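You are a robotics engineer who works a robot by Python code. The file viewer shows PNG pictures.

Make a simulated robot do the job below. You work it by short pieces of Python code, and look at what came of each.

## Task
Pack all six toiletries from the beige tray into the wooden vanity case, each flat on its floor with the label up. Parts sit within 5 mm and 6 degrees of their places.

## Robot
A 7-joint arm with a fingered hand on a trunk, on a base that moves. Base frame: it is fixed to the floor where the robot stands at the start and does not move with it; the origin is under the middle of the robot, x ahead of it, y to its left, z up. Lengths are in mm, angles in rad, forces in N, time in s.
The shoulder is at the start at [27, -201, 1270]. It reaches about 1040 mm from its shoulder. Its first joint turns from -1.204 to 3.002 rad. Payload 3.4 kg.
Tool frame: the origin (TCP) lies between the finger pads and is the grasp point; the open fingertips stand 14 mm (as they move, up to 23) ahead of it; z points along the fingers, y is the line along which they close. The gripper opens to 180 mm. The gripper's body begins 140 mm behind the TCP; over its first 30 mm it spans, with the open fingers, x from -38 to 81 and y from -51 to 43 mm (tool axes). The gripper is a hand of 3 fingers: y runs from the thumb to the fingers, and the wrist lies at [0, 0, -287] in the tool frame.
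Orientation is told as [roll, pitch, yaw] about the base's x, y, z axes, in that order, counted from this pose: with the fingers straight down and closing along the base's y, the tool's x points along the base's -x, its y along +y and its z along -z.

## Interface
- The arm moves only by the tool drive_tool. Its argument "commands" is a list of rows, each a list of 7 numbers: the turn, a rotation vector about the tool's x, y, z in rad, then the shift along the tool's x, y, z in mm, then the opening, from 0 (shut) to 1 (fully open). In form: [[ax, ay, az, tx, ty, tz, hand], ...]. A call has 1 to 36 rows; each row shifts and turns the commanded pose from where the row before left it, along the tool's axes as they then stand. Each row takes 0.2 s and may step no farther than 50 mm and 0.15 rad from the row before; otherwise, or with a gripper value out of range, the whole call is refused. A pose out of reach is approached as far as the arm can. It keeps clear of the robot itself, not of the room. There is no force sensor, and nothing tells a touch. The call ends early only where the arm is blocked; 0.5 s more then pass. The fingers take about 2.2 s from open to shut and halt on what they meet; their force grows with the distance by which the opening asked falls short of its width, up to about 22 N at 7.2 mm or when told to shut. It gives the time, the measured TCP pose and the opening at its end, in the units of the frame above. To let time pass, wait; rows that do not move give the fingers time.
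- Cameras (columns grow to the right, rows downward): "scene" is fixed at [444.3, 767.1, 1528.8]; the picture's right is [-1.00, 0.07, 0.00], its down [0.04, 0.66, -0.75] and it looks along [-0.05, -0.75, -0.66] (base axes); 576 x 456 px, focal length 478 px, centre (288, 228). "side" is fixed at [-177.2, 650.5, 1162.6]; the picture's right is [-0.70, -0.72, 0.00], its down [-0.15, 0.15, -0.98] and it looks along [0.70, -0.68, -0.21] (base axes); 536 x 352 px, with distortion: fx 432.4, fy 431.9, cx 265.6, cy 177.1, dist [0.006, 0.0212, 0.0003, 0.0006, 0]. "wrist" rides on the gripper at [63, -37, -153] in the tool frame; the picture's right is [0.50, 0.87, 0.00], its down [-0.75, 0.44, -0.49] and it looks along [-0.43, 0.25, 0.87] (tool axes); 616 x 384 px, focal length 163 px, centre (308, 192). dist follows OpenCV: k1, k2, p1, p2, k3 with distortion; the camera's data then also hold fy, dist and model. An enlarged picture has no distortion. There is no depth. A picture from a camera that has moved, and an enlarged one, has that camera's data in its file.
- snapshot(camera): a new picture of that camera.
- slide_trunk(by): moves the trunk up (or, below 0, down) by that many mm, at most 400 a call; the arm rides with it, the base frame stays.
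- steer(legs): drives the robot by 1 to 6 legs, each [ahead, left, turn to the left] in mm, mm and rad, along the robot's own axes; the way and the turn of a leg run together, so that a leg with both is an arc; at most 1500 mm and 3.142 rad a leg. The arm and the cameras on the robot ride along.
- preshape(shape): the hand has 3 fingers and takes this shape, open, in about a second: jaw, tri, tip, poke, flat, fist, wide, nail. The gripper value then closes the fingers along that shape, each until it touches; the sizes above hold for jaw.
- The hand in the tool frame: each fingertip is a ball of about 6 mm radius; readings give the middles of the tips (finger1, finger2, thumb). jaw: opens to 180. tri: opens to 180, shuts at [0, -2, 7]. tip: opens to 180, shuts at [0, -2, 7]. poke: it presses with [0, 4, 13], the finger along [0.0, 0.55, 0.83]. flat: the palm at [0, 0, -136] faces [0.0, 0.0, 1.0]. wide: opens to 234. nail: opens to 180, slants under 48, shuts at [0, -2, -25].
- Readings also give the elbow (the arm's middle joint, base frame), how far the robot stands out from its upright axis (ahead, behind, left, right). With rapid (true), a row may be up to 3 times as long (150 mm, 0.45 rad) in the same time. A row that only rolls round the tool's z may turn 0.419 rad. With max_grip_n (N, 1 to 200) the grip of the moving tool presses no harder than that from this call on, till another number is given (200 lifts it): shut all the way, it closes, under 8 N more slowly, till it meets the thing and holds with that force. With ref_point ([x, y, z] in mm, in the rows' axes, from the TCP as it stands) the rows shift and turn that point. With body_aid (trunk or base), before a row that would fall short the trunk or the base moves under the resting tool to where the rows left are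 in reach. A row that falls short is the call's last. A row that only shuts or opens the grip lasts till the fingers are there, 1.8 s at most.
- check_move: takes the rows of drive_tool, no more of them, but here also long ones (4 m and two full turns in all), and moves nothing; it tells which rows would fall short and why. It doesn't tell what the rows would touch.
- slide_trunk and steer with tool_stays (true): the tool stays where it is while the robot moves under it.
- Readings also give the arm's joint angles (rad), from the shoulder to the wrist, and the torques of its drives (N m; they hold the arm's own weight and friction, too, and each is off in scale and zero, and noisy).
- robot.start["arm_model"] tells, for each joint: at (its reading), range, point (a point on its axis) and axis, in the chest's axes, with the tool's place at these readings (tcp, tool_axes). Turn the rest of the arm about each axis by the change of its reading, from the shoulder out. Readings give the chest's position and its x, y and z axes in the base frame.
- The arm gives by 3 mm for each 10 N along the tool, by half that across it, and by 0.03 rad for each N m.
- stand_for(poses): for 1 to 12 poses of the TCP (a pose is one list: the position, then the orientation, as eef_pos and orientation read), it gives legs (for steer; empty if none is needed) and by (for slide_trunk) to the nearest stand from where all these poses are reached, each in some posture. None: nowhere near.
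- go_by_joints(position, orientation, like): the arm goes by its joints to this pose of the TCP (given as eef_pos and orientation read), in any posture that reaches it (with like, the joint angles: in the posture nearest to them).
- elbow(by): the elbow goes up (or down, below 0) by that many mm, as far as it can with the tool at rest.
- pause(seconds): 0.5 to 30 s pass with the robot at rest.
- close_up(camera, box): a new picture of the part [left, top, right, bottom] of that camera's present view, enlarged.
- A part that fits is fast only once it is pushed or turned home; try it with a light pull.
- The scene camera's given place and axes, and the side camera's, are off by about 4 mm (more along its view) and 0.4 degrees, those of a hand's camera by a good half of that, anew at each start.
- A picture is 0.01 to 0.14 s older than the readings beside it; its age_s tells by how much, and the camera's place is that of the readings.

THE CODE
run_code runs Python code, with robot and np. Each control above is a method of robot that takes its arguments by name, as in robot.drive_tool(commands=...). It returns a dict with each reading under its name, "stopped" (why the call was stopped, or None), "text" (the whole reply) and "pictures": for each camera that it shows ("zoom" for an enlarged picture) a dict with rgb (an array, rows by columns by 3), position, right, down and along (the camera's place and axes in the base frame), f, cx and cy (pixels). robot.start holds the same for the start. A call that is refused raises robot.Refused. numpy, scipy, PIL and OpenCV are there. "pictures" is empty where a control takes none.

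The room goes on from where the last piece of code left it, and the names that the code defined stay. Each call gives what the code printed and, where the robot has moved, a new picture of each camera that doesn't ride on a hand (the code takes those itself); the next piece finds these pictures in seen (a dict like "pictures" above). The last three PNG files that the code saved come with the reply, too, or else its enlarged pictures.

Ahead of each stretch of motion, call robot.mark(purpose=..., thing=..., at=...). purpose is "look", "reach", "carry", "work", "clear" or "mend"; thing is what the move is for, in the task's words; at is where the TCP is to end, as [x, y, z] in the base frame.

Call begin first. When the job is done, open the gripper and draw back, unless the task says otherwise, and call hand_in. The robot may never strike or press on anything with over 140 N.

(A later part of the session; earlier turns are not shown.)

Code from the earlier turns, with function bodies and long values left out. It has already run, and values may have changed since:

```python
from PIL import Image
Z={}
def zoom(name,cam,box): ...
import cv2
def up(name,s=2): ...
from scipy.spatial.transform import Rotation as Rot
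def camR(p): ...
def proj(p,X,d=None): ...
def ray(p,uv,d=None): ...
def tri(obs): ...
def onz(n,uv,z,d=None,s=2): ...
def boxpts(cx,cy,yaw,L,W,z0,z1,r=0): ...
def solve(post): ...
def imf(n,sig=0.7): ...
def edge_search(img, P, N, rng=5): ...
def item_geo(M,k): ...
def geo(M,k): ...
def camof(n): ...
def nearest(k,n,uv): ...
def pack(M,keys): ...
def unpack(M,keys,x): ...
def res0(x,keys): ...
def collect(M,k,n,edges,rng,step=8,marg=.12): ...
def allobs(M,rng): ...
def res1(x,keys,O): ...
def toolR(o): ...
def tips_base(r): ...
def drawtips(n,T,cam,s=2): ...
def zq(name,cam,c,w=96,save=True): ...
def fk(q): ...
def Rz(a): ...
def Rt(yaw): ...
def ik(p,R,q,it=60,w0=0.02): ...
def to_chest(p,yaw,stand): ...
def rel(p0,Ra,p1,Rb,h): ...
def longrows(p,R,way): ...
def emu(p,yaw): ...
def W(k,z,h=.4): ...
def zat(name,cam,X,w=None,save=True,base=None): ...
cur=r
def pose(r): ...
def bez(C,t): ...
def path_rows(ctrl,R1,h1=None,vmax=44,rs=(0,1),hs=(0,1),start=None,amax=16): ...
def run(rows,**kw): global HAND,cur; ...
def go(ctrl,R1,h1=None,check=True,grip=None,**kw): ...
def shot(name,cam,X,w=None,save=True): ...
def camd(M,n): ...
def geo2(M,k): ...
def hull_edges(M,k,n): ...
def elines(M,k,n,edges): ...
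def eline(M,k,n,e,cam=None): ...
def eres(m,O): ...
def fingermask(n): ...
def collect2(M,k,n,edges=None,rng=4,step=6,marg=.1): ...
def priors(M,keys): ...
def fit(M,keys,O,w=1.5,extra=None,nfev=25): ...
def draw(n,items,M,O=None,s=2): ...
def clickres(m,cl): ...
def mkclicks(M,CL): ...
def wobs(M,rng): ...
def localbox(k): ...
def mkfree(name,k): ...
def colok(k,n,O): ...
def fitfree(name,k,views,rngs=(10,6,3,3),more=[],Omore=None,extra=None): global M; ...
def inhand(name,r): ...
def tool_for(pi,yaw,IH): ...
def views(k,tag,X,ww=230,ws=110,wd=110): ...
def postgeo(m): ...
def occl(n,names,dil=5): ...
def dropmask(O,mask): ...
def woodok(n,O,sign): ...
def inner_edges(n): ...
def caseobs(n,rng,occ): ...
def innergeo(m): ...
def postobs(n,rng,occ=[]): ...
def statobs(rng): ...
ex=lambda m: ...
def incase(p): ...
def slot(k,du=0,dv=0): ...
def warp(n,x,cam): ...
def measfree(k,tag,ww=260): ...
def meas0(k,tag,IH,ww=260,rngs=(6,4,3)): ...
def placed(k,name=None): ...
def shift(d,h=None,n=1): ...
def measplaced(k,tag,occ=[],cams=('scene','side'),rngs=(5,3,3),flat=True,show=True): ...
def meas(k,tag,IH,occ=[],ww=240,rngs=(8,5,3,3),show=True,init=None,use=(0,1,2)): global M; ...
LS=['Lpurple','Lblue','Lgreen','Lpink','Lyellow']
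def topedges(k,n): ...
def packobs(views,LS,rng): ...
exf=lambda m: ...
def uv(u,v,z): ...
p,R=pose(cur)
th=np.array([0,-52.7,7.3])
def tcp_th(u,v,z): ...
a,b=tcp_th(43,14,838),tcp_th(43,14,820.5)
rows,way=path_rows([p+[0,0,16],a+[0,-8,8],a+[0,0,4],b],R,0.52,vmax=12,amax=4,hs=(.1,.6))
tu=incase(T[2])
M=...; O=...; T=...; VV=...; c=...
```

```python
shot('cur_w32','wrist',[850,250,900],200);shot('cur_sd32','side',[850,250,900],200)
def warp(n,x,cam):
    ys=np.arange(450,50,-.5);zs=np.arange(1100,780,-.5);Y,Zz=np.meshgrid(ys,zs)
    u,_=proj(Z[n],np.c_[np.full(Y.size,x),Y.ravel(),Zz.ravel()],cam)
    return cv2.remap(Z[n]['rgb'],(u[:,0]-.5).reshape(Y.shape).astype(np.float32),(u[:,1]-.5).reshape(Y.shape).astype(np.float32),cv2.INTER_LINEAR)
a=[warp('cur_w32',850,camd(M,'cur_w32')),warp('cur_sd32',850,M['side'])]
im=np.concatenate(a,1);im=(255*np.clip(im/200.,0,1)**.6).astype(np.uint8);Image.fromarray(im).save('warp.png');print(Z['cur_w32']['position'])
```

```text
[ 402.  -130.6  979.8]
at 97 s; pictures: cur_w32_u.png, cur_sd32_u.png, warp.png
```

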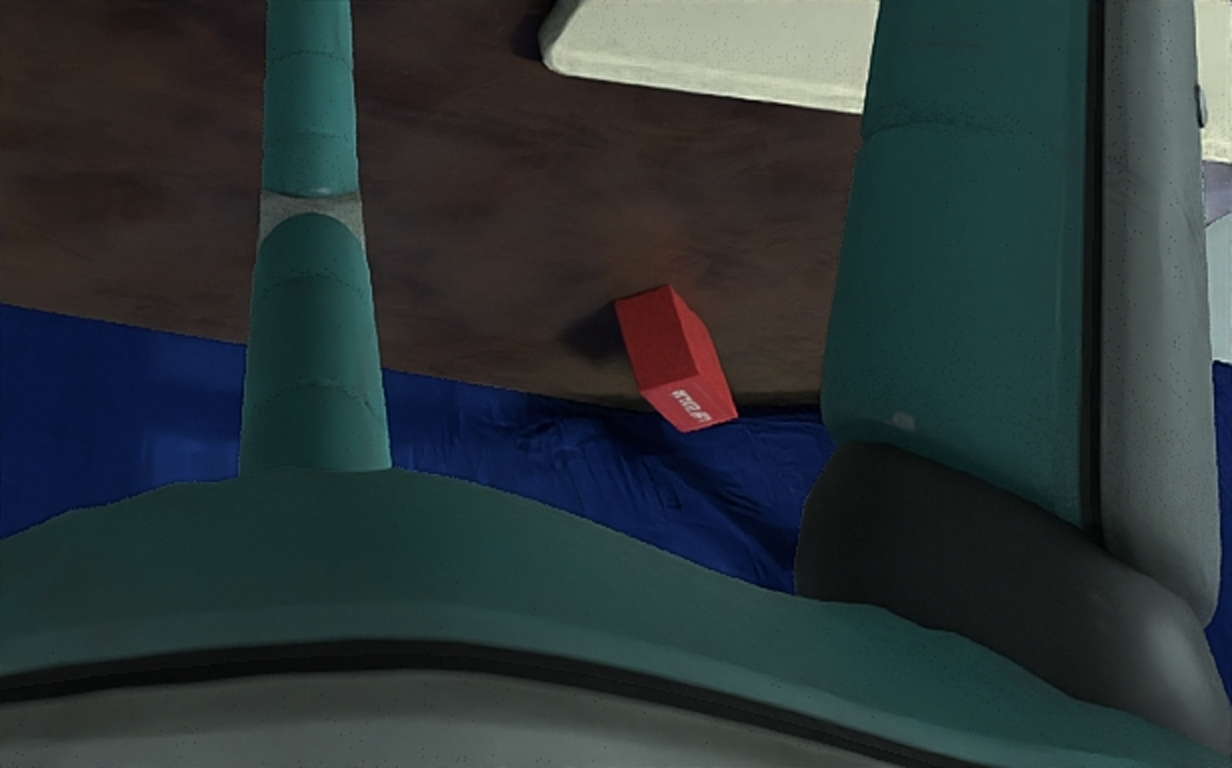

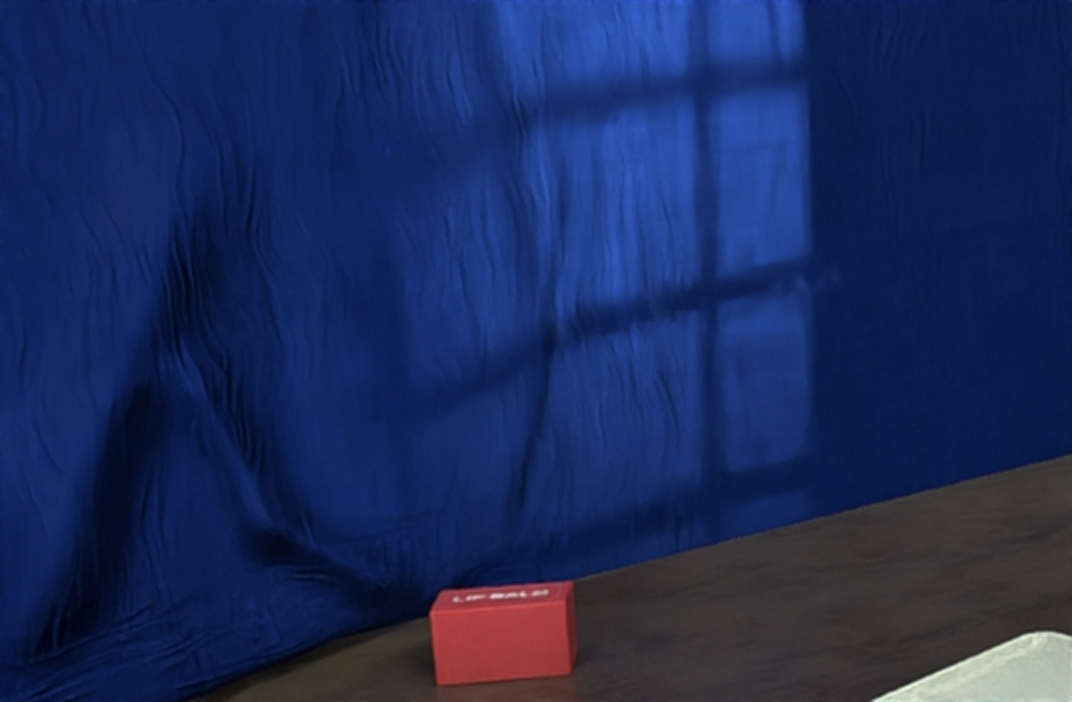

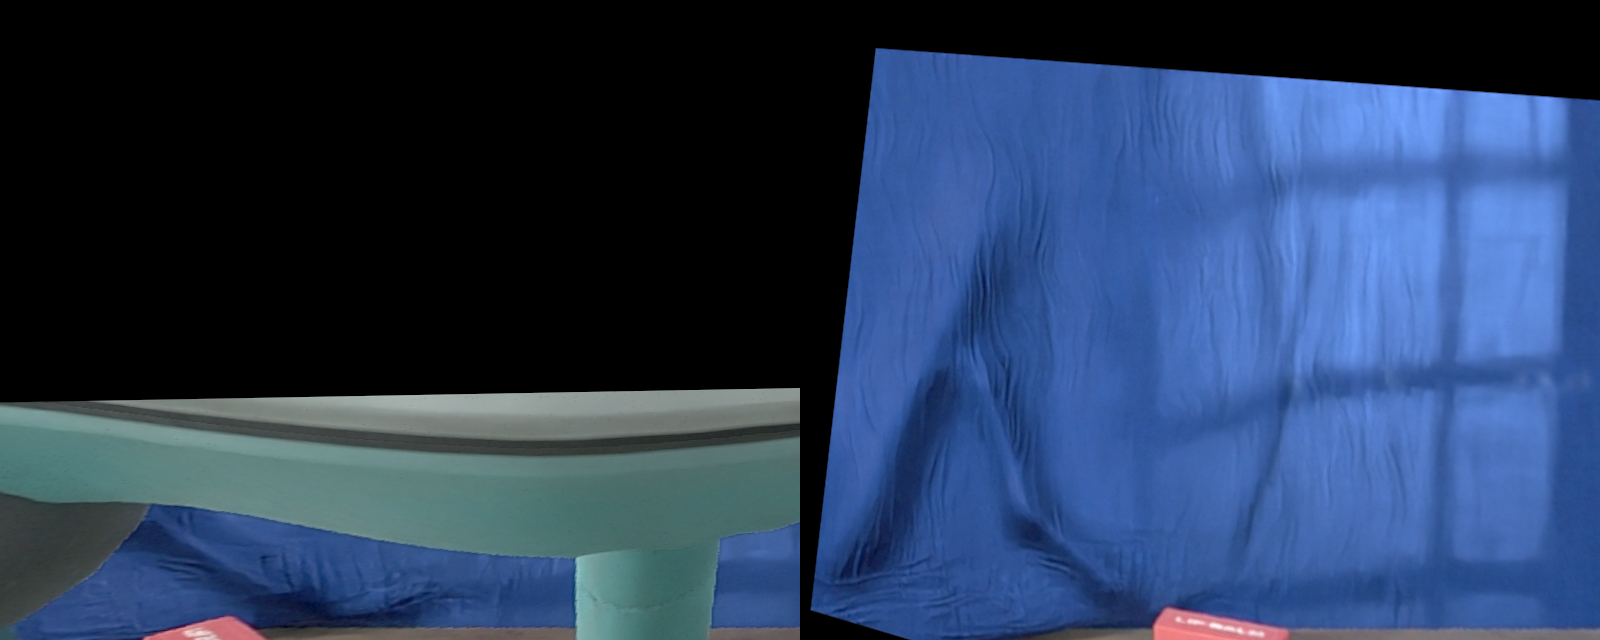

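```python
d=uv(1.0,0,0)-uv(0,0,0)
run(shift(d,n=1)+shift([0,0,0]))
p,R=pose(cur)
m=M['red'];Rg=Rt(m[2]+np.pi)
pg=np.array([m[0],m[1],812.8])+Rg@[0,7,0];print(pg)
robot.mark(purpose='reach',thing='lip balm',at=pg.round(1).tolist())
pw=pg+[-55,-35,62]
go([p+[0,-6,100],pw+[-110,-110,50],pw],Rg,0.30,rs=(.15,.95),hs=(.25,.85),vmax=44,amax=12);
shot('cur_w33','wrist',[830,260,890],330);shot('cur_sd33','side',[850,250,900],200)
a=[warp('cur_w33',840,camd(M,'cur_w33')),warp('cur_sd32',840,M['side'])]
im=np.concatenate(a,1);im=(255*np.clip(im/200.,0,1)**.6).astype(np.uint8);Image.fromarray(im).save('warp.png');print(Z['cur_w33']['position'])
```

```text
t 97.7 stopped None pos [467.1, -83.6, 831.7] ori [ 4.3  -0.52 -1.95] gap 93.2 
 tips [[44.9, 26.7, 7.4], [-45.8, 25.6, 7.1], [0.1, -52.5, 6.3]] 
 q [1.595, 1.988, -1.925, 2.04, -1.686, 1.196, 2.19] elbow [204.9, -316.7, 1237.8]
[770.2  272.77 812.8 ]
t 101.7 stopped None pos [714.3, 239.2, 873.8] ori [ 0.06 -0.06 58.56] gap 53.9 
 tips [[29.4, 17.6, 8.5], [-28.9, 17.0, 7.7], [0.1, -33.3, 7.2]] 
 q [1.585, 0.873, -1.784, 1.204, -1.504, 1.353, 1.398] elbow [505.5, -42.6, 1237.0]
[ 713.4  164.1 1026.9]
at 102 s; pictures: scene, side, cur_w33_u.png, cur_sd33_u.png, warp.png
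```

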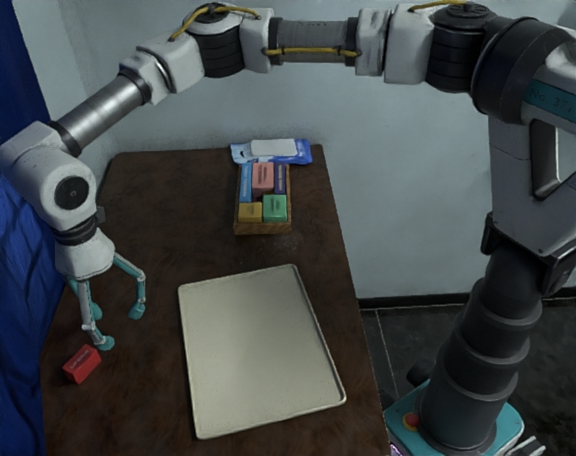

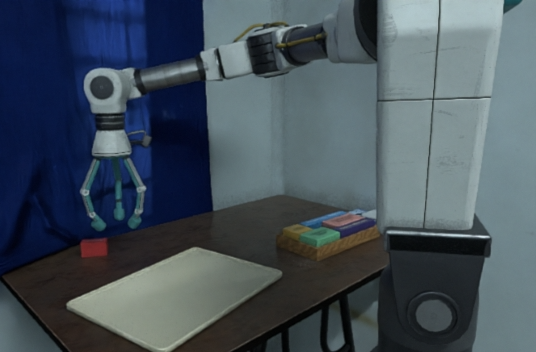

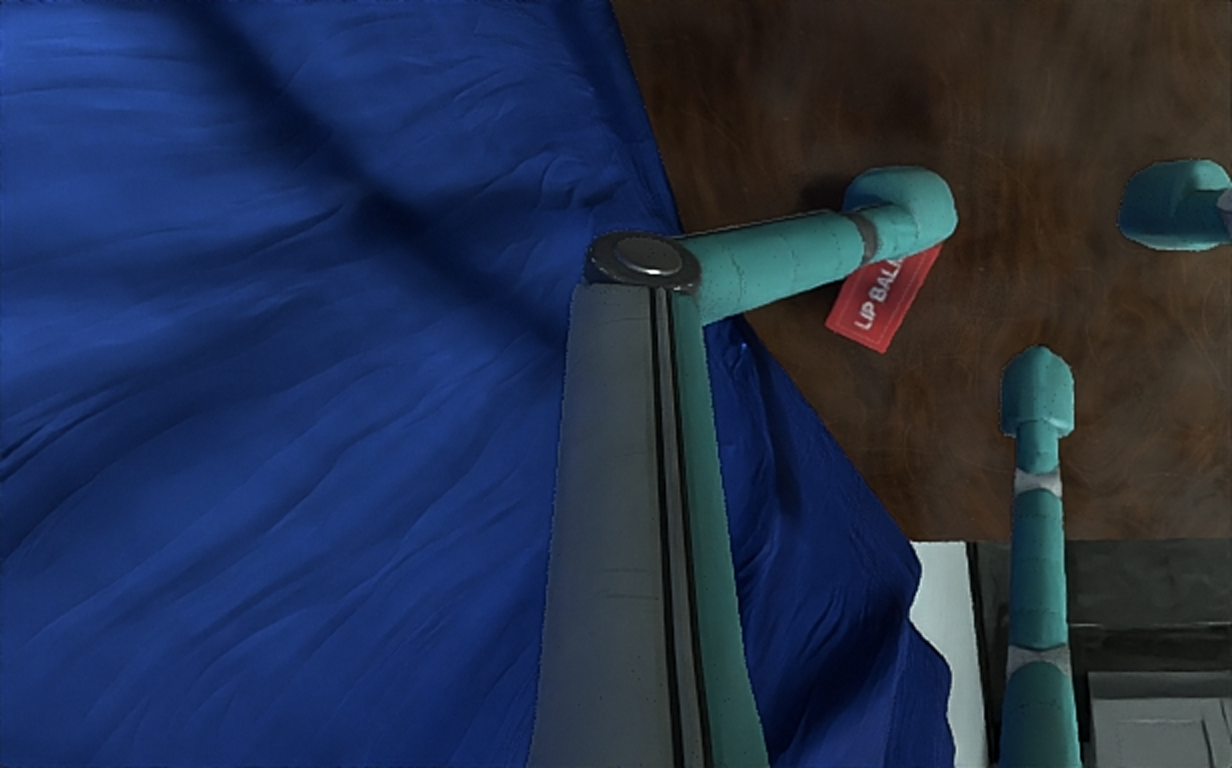

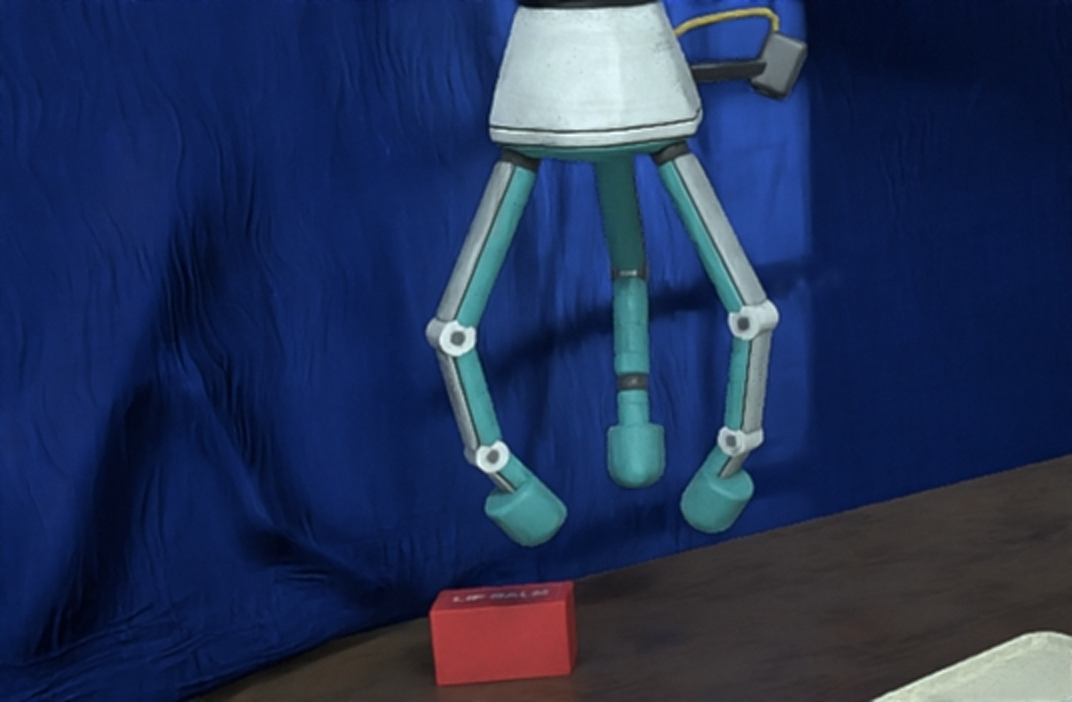

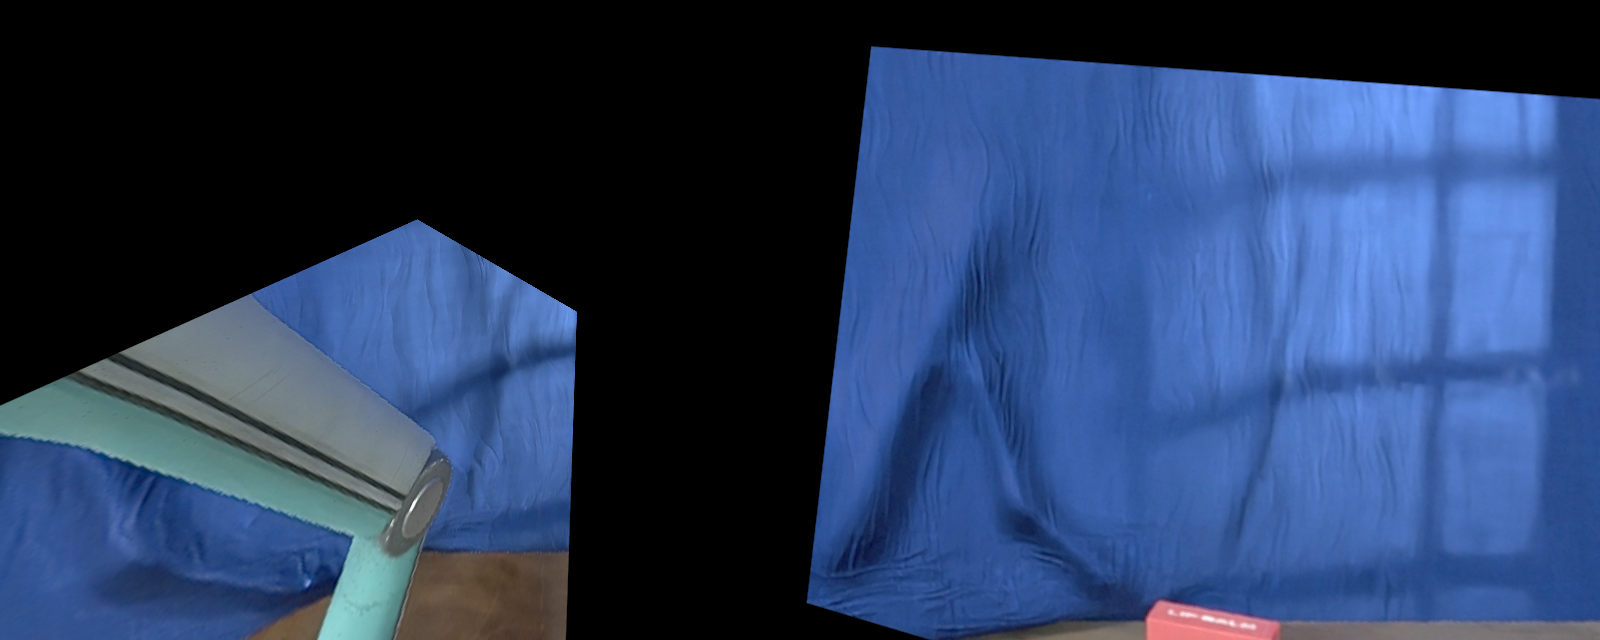

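```python
m=M['red'];Rg=Rt(m[2]+np.pi)@Rot.from_rotvec(np.radians([2,-7,0])).as_matrix()
pg=np.array([m[0],m[1],806.3])-Rg@[0,-6.5,7];print(pg)
for nm,q in [('thumb knuckle',[0,-79,-78]),('palm',[-25,-43,-140]),('wrist',[-30,-50,-287]),('f1',[22,12.7,7]),('f2',[-22,12.7,7]),('th',[0,-25.4,7])]: print(nm,pg+Rg@q)
robot.mark(purpose='reach',thing='lip balm',at=pg.round(1).tolist())
p,R=pose(cur);ax=Rg[:,2]
go([pg-ax*48+[-12,-8,0],pg-ax*25],Rg,0.30,rs=(0,.7),vmax=20,amax=7);
measfree('red','34',180)
```

```text
[769.98 271.92 813.02]
thumb knuckle [830.   223.92 893.14]
palm [806.45 258.62 956.43]
wrist [ 801.28  246.59 1103.1 ]
f1 [748.47 260.5  802.95]
f2 [771.16 297.81 808.31]
th [792.27 259.24 806.96]
t 103.7 stopped None pos [768.1, 270.7, 838.4] ori [-2.01 -6.53 58.84] gap 53.9 
 tips [[29.4, 17.6, 8.5], [-28.9, 17.0, 7.7], [0.1, -33.3, 7.2]] 
 q [1.499, 0.794, -1.749, 1.033, -1.513, 1.196, 1.309] elbow [507.2, -15.5, 1213.7]
med 0.14; med 0.14; med 0.14; 
 H [776.2  269.09 797.3 ] [  -0.32    0.19 -121.2 ]
P [ 0.04 -0.32 -0.24] [-0.06 -0.01 -0.  ] in hand [ 1.89 -6.32 41.4 ]
at 104 s; pictures: scene, side, red_w34_d.png, red_sc34_d.png, red_sd34_d.png
```

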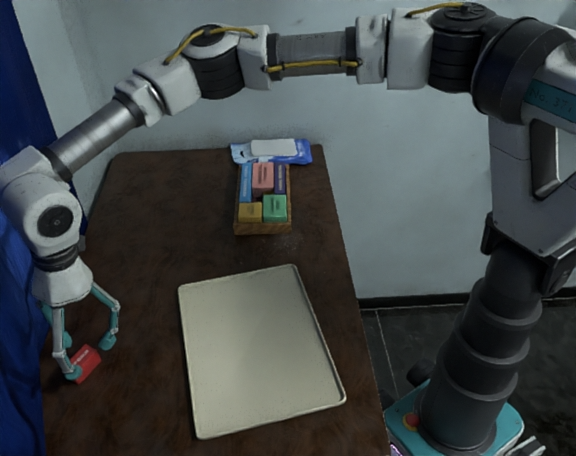

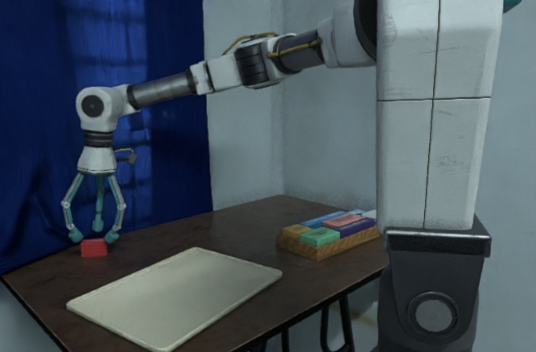

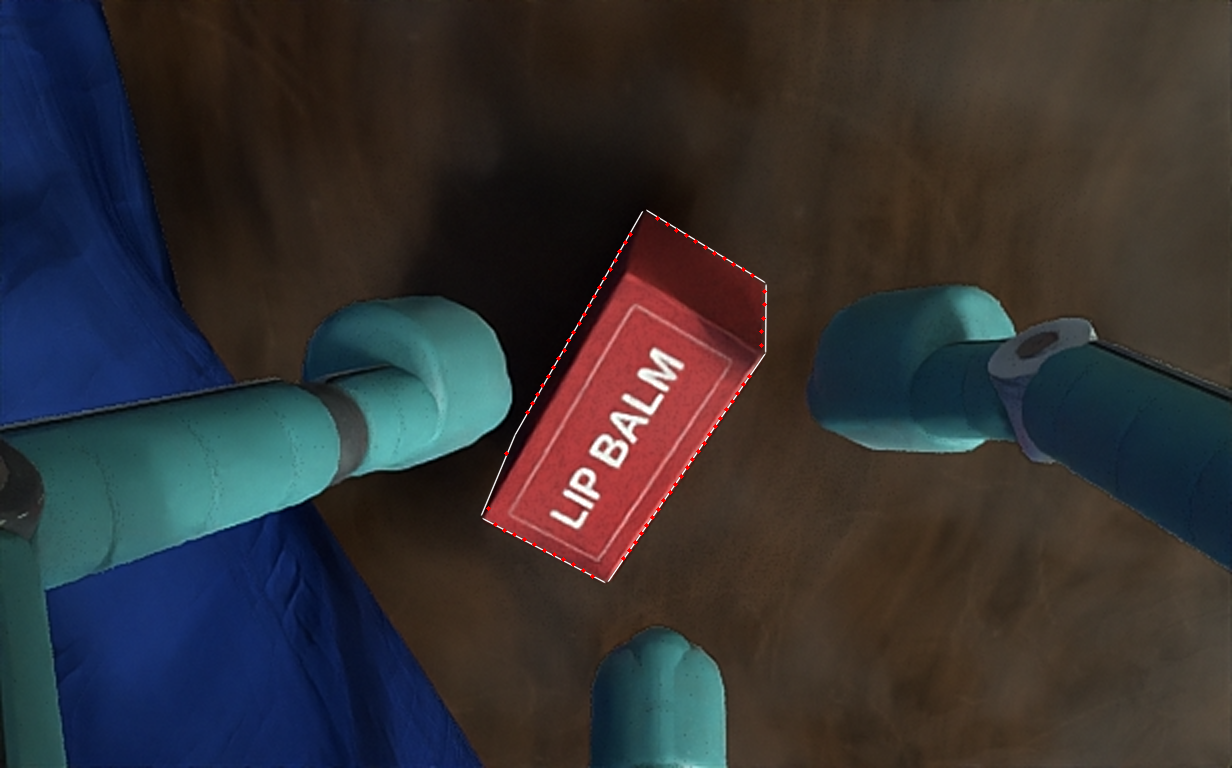

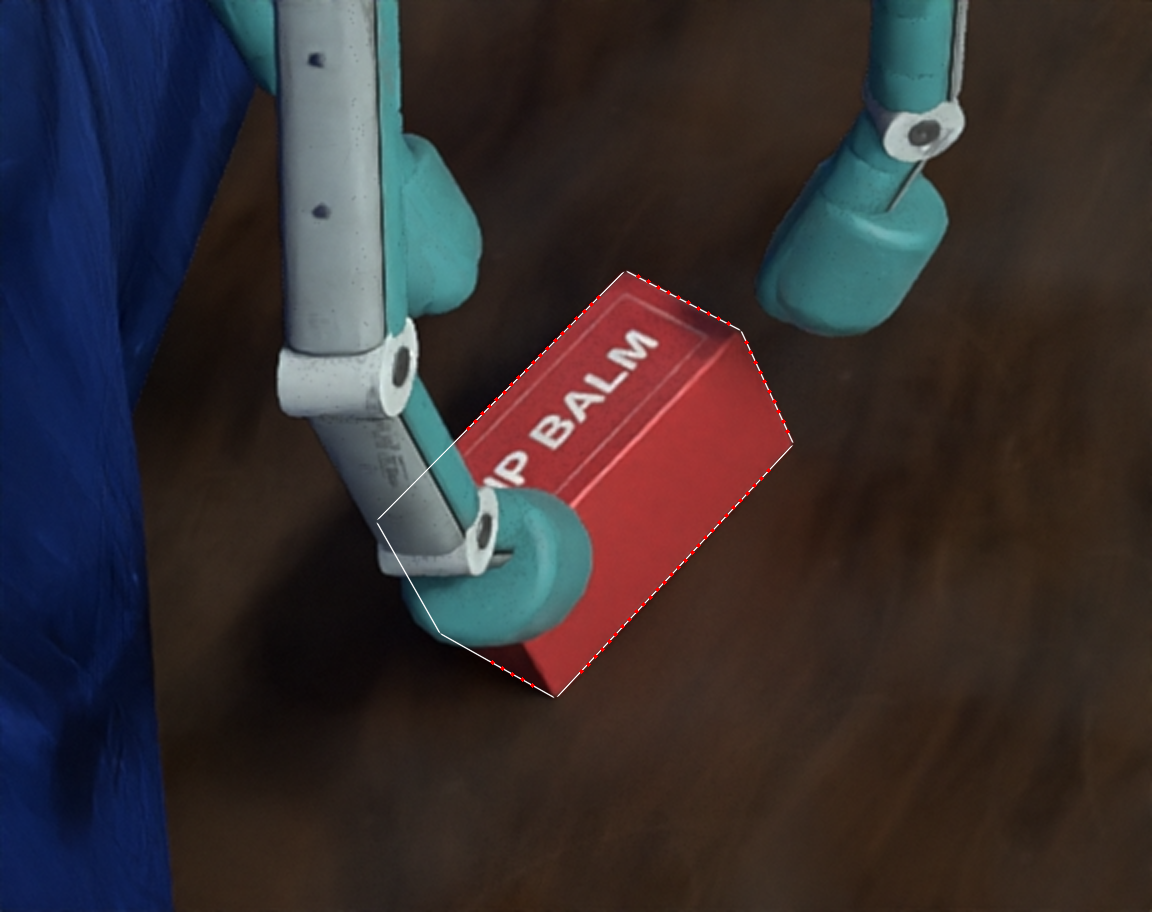

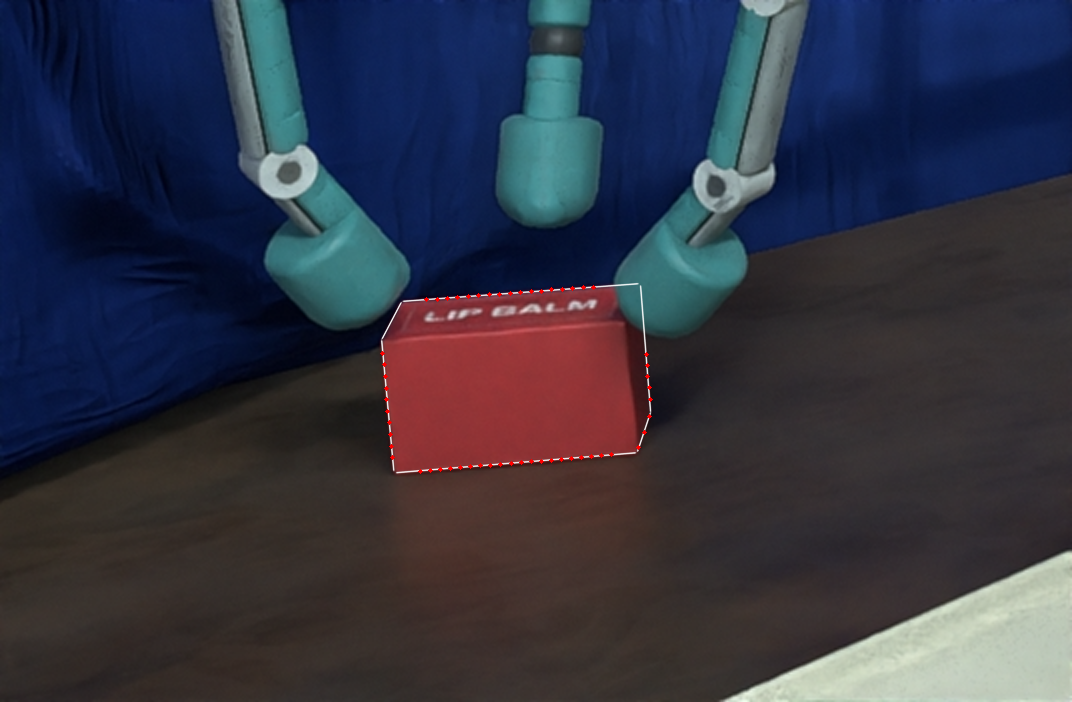

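```python
p,R=pose(cur);M['H'][3:5]=0;M['H'][5]+=np.pi
pg=np.r_[M['H'][:2],806.3]-Rg@[0,-6.5,7]
go([pg-Rg[:,2]*18,pg],Rg,0.29,amax=7);
IH=inhand('H',cur);print(IH[0])
run([[0,0,0,0,0,0,0.08]]*2,max_grip_n=11)
IH=meas0('red','35',IH,180,rngs=(10,6,4,3));print(tips_base(cur))
```

```text
t 104.9 stopped None pos [769.8, 270.7, 814.3] ori [-2.12 -7.28 58.9 ] gap 52.5 
 tips [[27.7, 16.7, 7.6], [-27.7, 15.8, 6.7], [-0.7, -32.0, 6.9]] 
 q [1.457, 0.782, -1.745, 1.005, -1.515, 1.147, 1.295] elbow [507.3, -10.0, 1204.0]
[ 0.25 -5.67 17.33]
t 106.1 stopped None pos [769.7, 270.8, 813.9] ori [-2.12 -7.28 58.9 ] gap 31.1 
 tips [[10.3, 12.3, 5.5], [-9.9, 11.2, 5.2], [-0.7, -22.6, 6.9]] 
 q [1.457, 0.782, -1.745, 1.005, -1.515, 1.145, 1.295] elbow [507.3, -10.0, 1204.0]
med 0.49; med 0.51; med 0.24; med 0.27; 
 H [775.92 269.07 798.62] [ 2.71  0.09 58.44]
P [ 0.55 -0.41 -0.26] in hand [ 0.22 -5.65 15.6 ]
[[754.46 268.94 806.69]
 [765.72 285.5  809.59]
 [790.01 260.25 807.98]]
at 106 s; pictures: scene, side, red_w35_d.png, red_sc35_d.png, red_sd35_d.png
```

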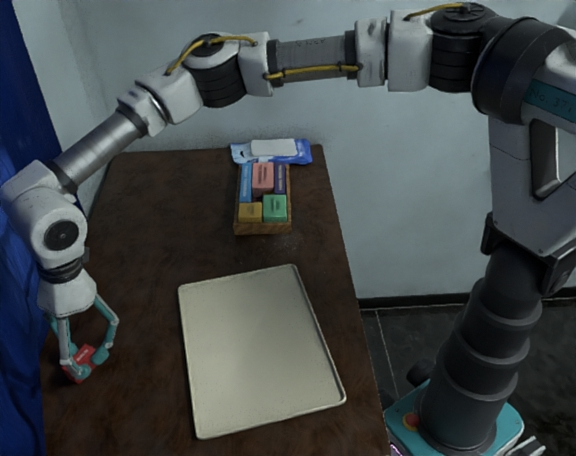

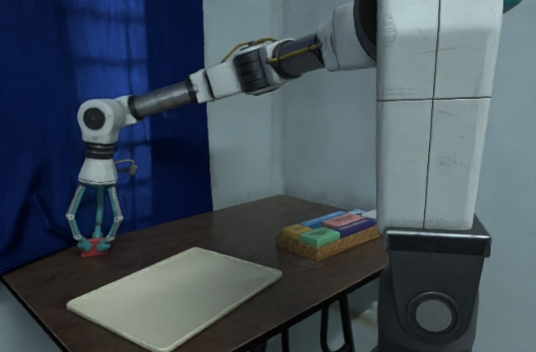

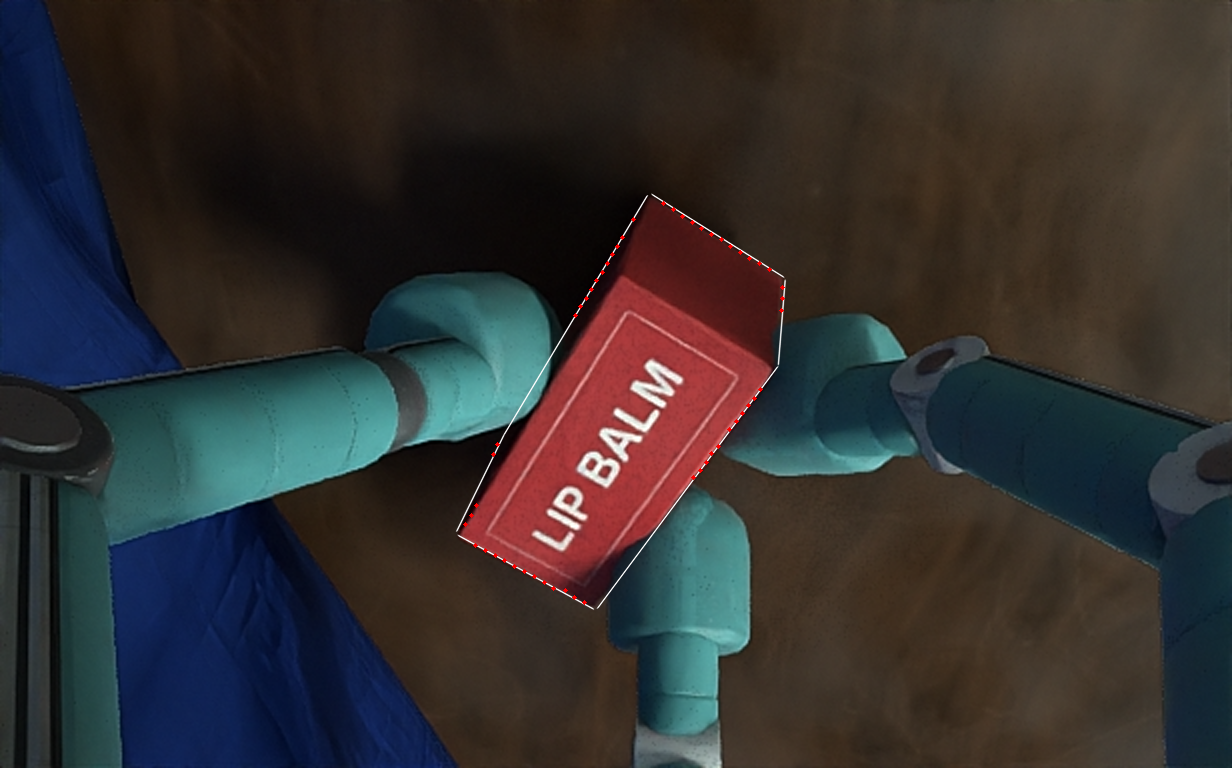

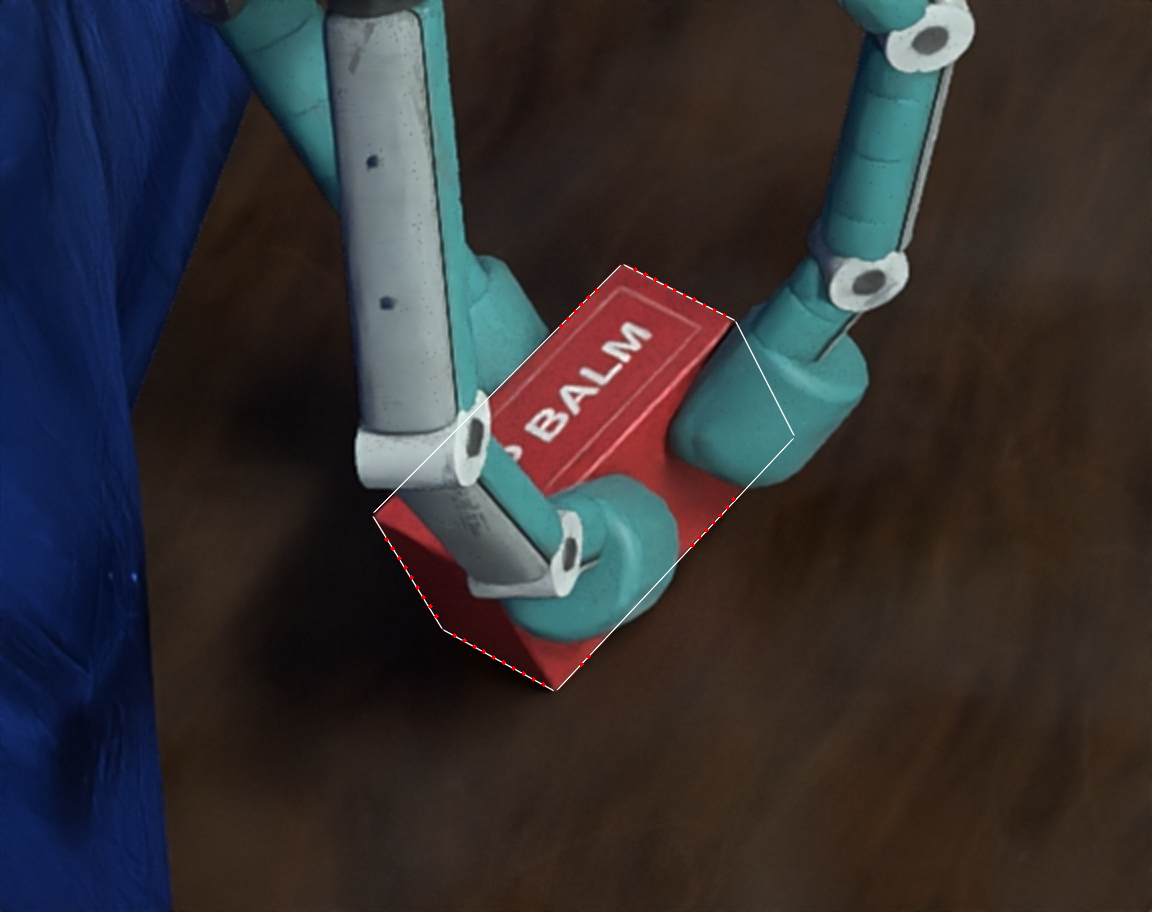

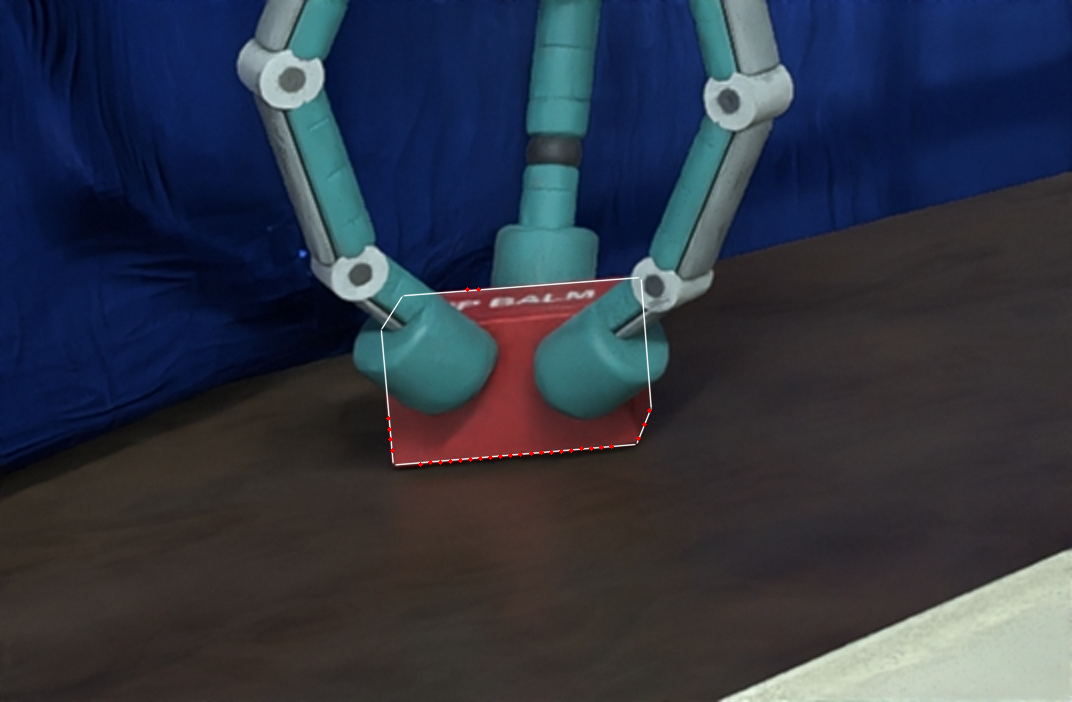

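```python
pt,Rp=tool_for(slot('red'),M['case'][2],IH);print(pt)
robot.mark(purpose='carry',thing='lip balm',at=(pt+[0,0,14]).round(1).tolist())
p,_=pose(cur)
rows,way=path_rows([p+[-25,-20,110],pt+[0,0,135],pt+[0,0,43]],Rp,None,vmax=38,amax=9,rs=(.2,.85))
for w in way: print(w[0].round(),end=' ')
t=robot.check_move(commands=rows)['text'];print(t[:200])
OCC=LS
if t.startswith('every'):
    run(rows)
    IH=meas('red','36',IH,occ=OCC,ww=260)
```

```text
[ 456.48 -160.97  823.03]
[768. 269. 819.] [763. 264. 832.] [752. 251. 848.] [736. 230. 864.] [716. 203. 878.] [696. 175. 889.] [675. 147. 898.] [655. 119. 905.] [634.  90. 910.] [613.  61. 914.] [592.  31. 917.] [572.   2. 919.] [551. -27. 919.] [530. -57. 918.] [509. -86. 914.] [ 489. -115.  908.] [ 472. -139.  897.] [ 461. -155.  884.] [ 457. -160.  872.] [ 456. -161.  866.] every row is in reach
fingertips at the last pose, as now bent (base frame): [[442.0, -169.0, 857.0], [444.0, -149.0, 860.0], [478.0, -160.0, 859.0]]
t 111.6 stopped None pos [454.3, -160.2, 865.3] ori [-4.76 -7.28 88.29] gap 30.4 
 tips [[10.4, 10.1, 4.7], [-11.2, 9.8, 4.9], [-0.1, -23.9, 6.7]] 
 q [1.567, 2.225, -1.854, 1.995, -1.588, 1.161, 0.311] elbow [111.8, -325.3, 1250.7]
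med 0.45; med 0.43; med 0.25; med 0.26; med 0.26; med 0.26; 
 H [ 463.34 -157.25  849.55] [-0.75  1.86 86.99]
P [-0.18 -0.96  0.74] [-0.12  0.05  0.1 ] in hand [-1.2  -7.59 16.72]
off slot u,v [ 2.2  -0.23] dz 41.48773313276865 dyaw -0.6722616187837218
at 112 s; pictures: scene, side, red_w36_d.png, red_sc36_d.png, red_sd36_d.png
```

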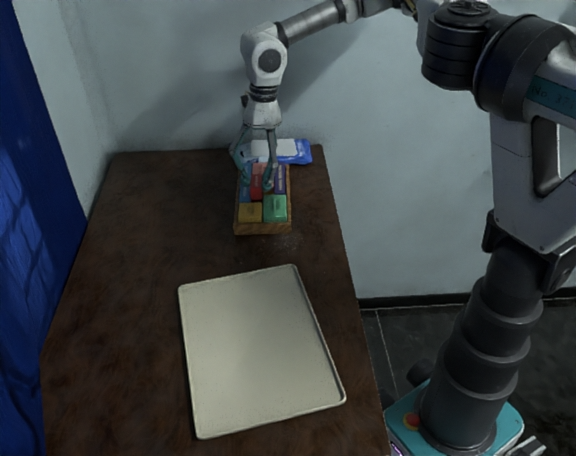

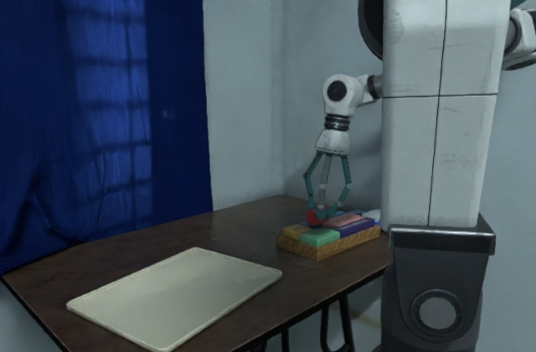

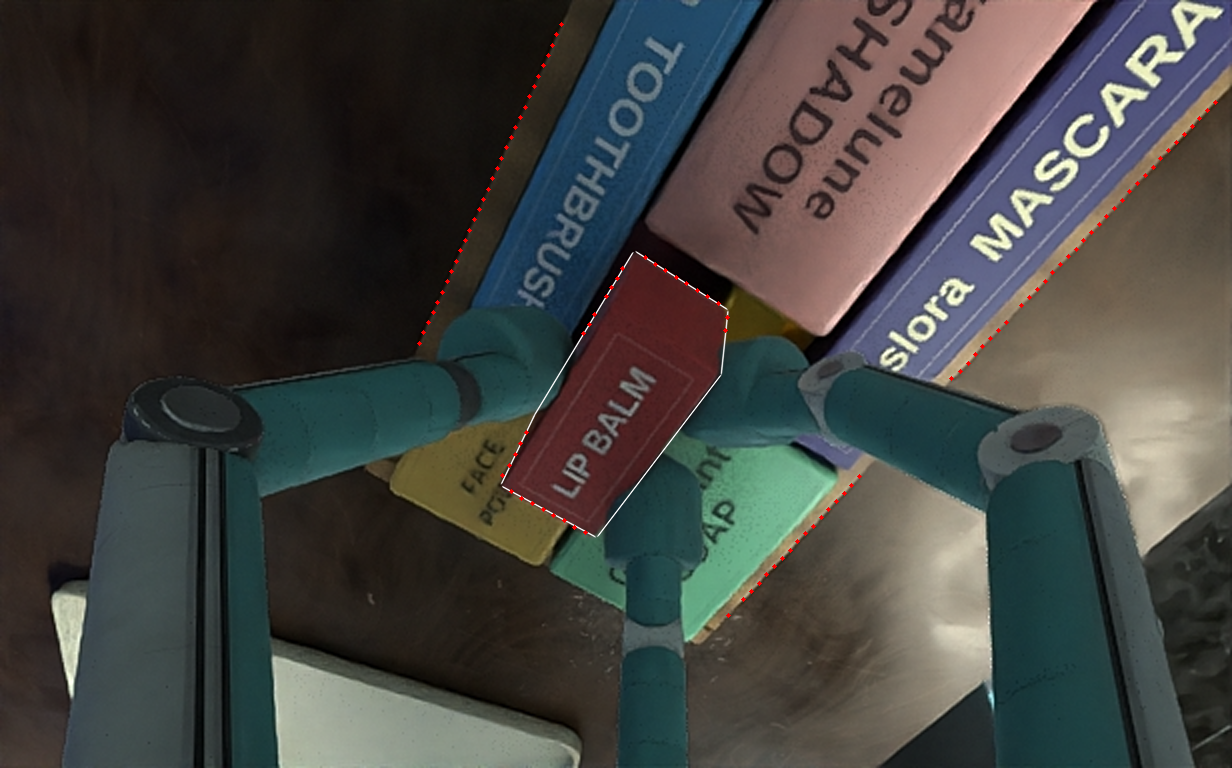

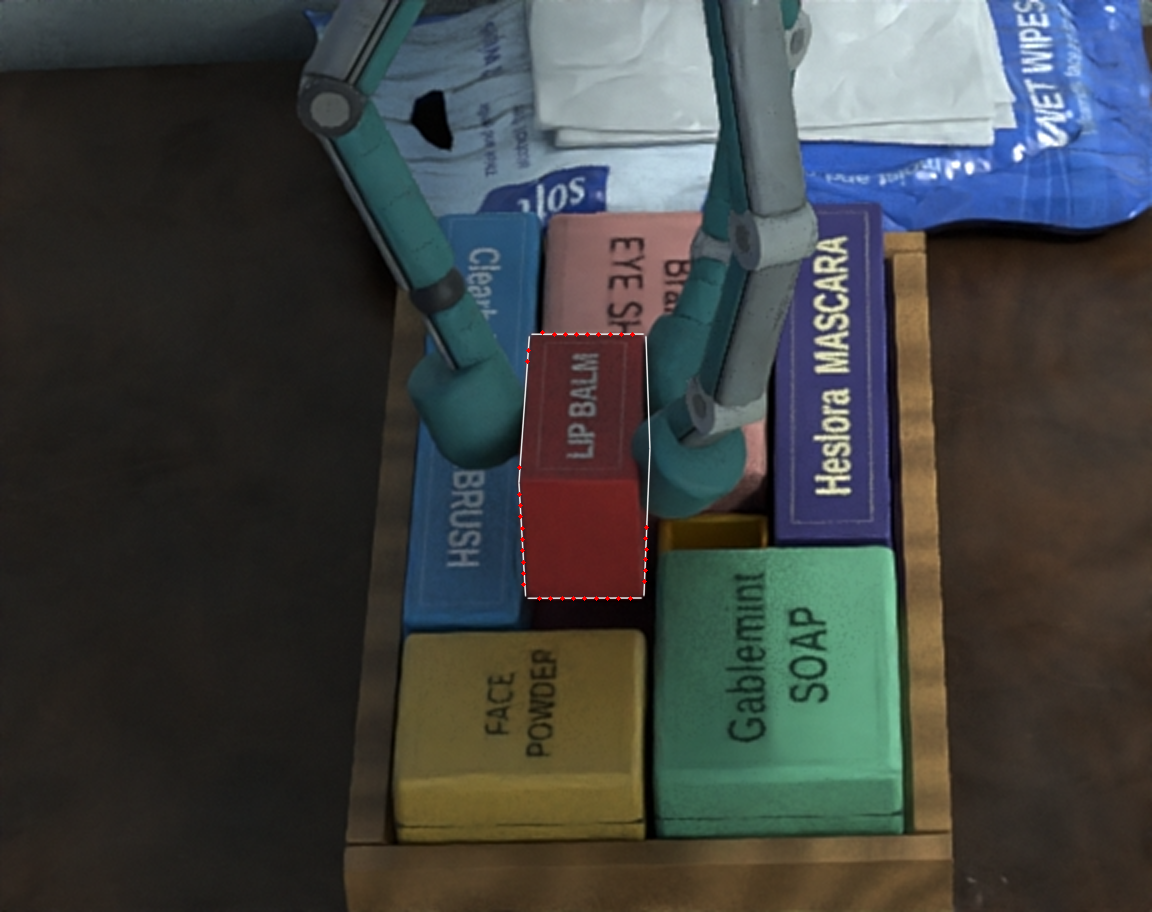

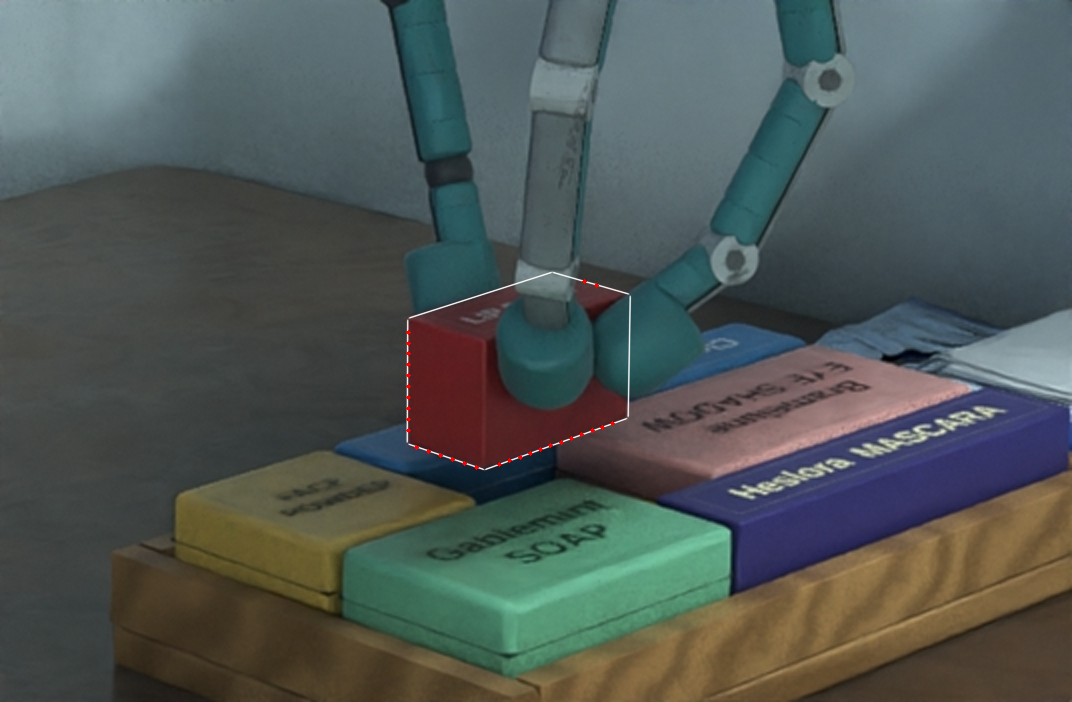

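```python
def joint(tag,LSfree=True,rngs=(4,3),zoomw=True):
    global M
    V=[f'red_w{tag}',f'red_sc{tag}',f'red_sd{tag}']
    if zoomw: shot(f'redz_w{tag}','wrist',M['H'][:3]-[0,10,15],130);V.append(f'redz_w{tag}')
    h0=M['H'].copy()
    for rng in rngs:
        O=[]
        for n in V:
            oc=occl(n,['H'],4)
            o=[]
            for k in LS: o+=colok(k[1:],n,collect2(M,k,n,topedges(k,n),rng))
            O+=dropmask(o,oc)+caseobs(n,rng,LS+['H'])+colok('red',n,collect2(M,'H',n,None,3))
        keys=['H','P'+tag]+(LS if LSfree else [])
        M=fit(M,keys,O,extra=lambda m:np.r_[exf(m),(m['H'][3:5]-h0[3:5])*30],nfev=12)
    print()
    for k in LS:print(k,incase(M[k])-incase(slot(k[1:])),round((np.degrees(M[k][5]-M['case'][2])+45)%90-45,2))
    print('red',incase(M['H'])-incase(slot('red')),'dz',M['H'][2]-slot('red')[2],np.degrees(M['H'][3:5]),round((np.degrees(M['H'][5]-M['case'][2])+45)%90-45,2),M['P'+tag][:3])
    u0=incase(M['Lpink'])[0]+M['pink'][3]/2;u1=incase(M['Lyellow'])[0]-M['yellow'][3]/2;v0=-1.0;v1=incase(M['Lblue'])[1]-M['blue'][4]/2
    print('gap u',u0,u1,'v',v0,v1,'centre off nominal',np.array([(u0+u1)/2,(v0+v1)/2])-incase(slot('red')))
    for n in V[:2]+V[3:]:draw(n,LS+['H'],M,O)
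    return inhand('H',cur)
IH=joint('36')
```

```text
med 0.19; med 0.19; 
Lpurple [-0.81 -0.48] -0.42
Lblue [-0.76  0.84] 0.11
Lgreen [ 0.37 -0.58] 0.14
Lpink [0.24 0.82] -0.1
Lyellow [1.3 0.3] 0.0
red [ 2.04 -0.08] dz 41.3993500780615 [-0.3   1.88] -0.51 [-0.11 -1.14  0.95]
gap u -0.6220768773185981 57.98700341514284 v -1.0 29.58386063933276 centre off nominal [0.81 0.36]
at 112 s; pictures: red_w36_d.png, red_sc36_d.png, redz_w36_d.png
```

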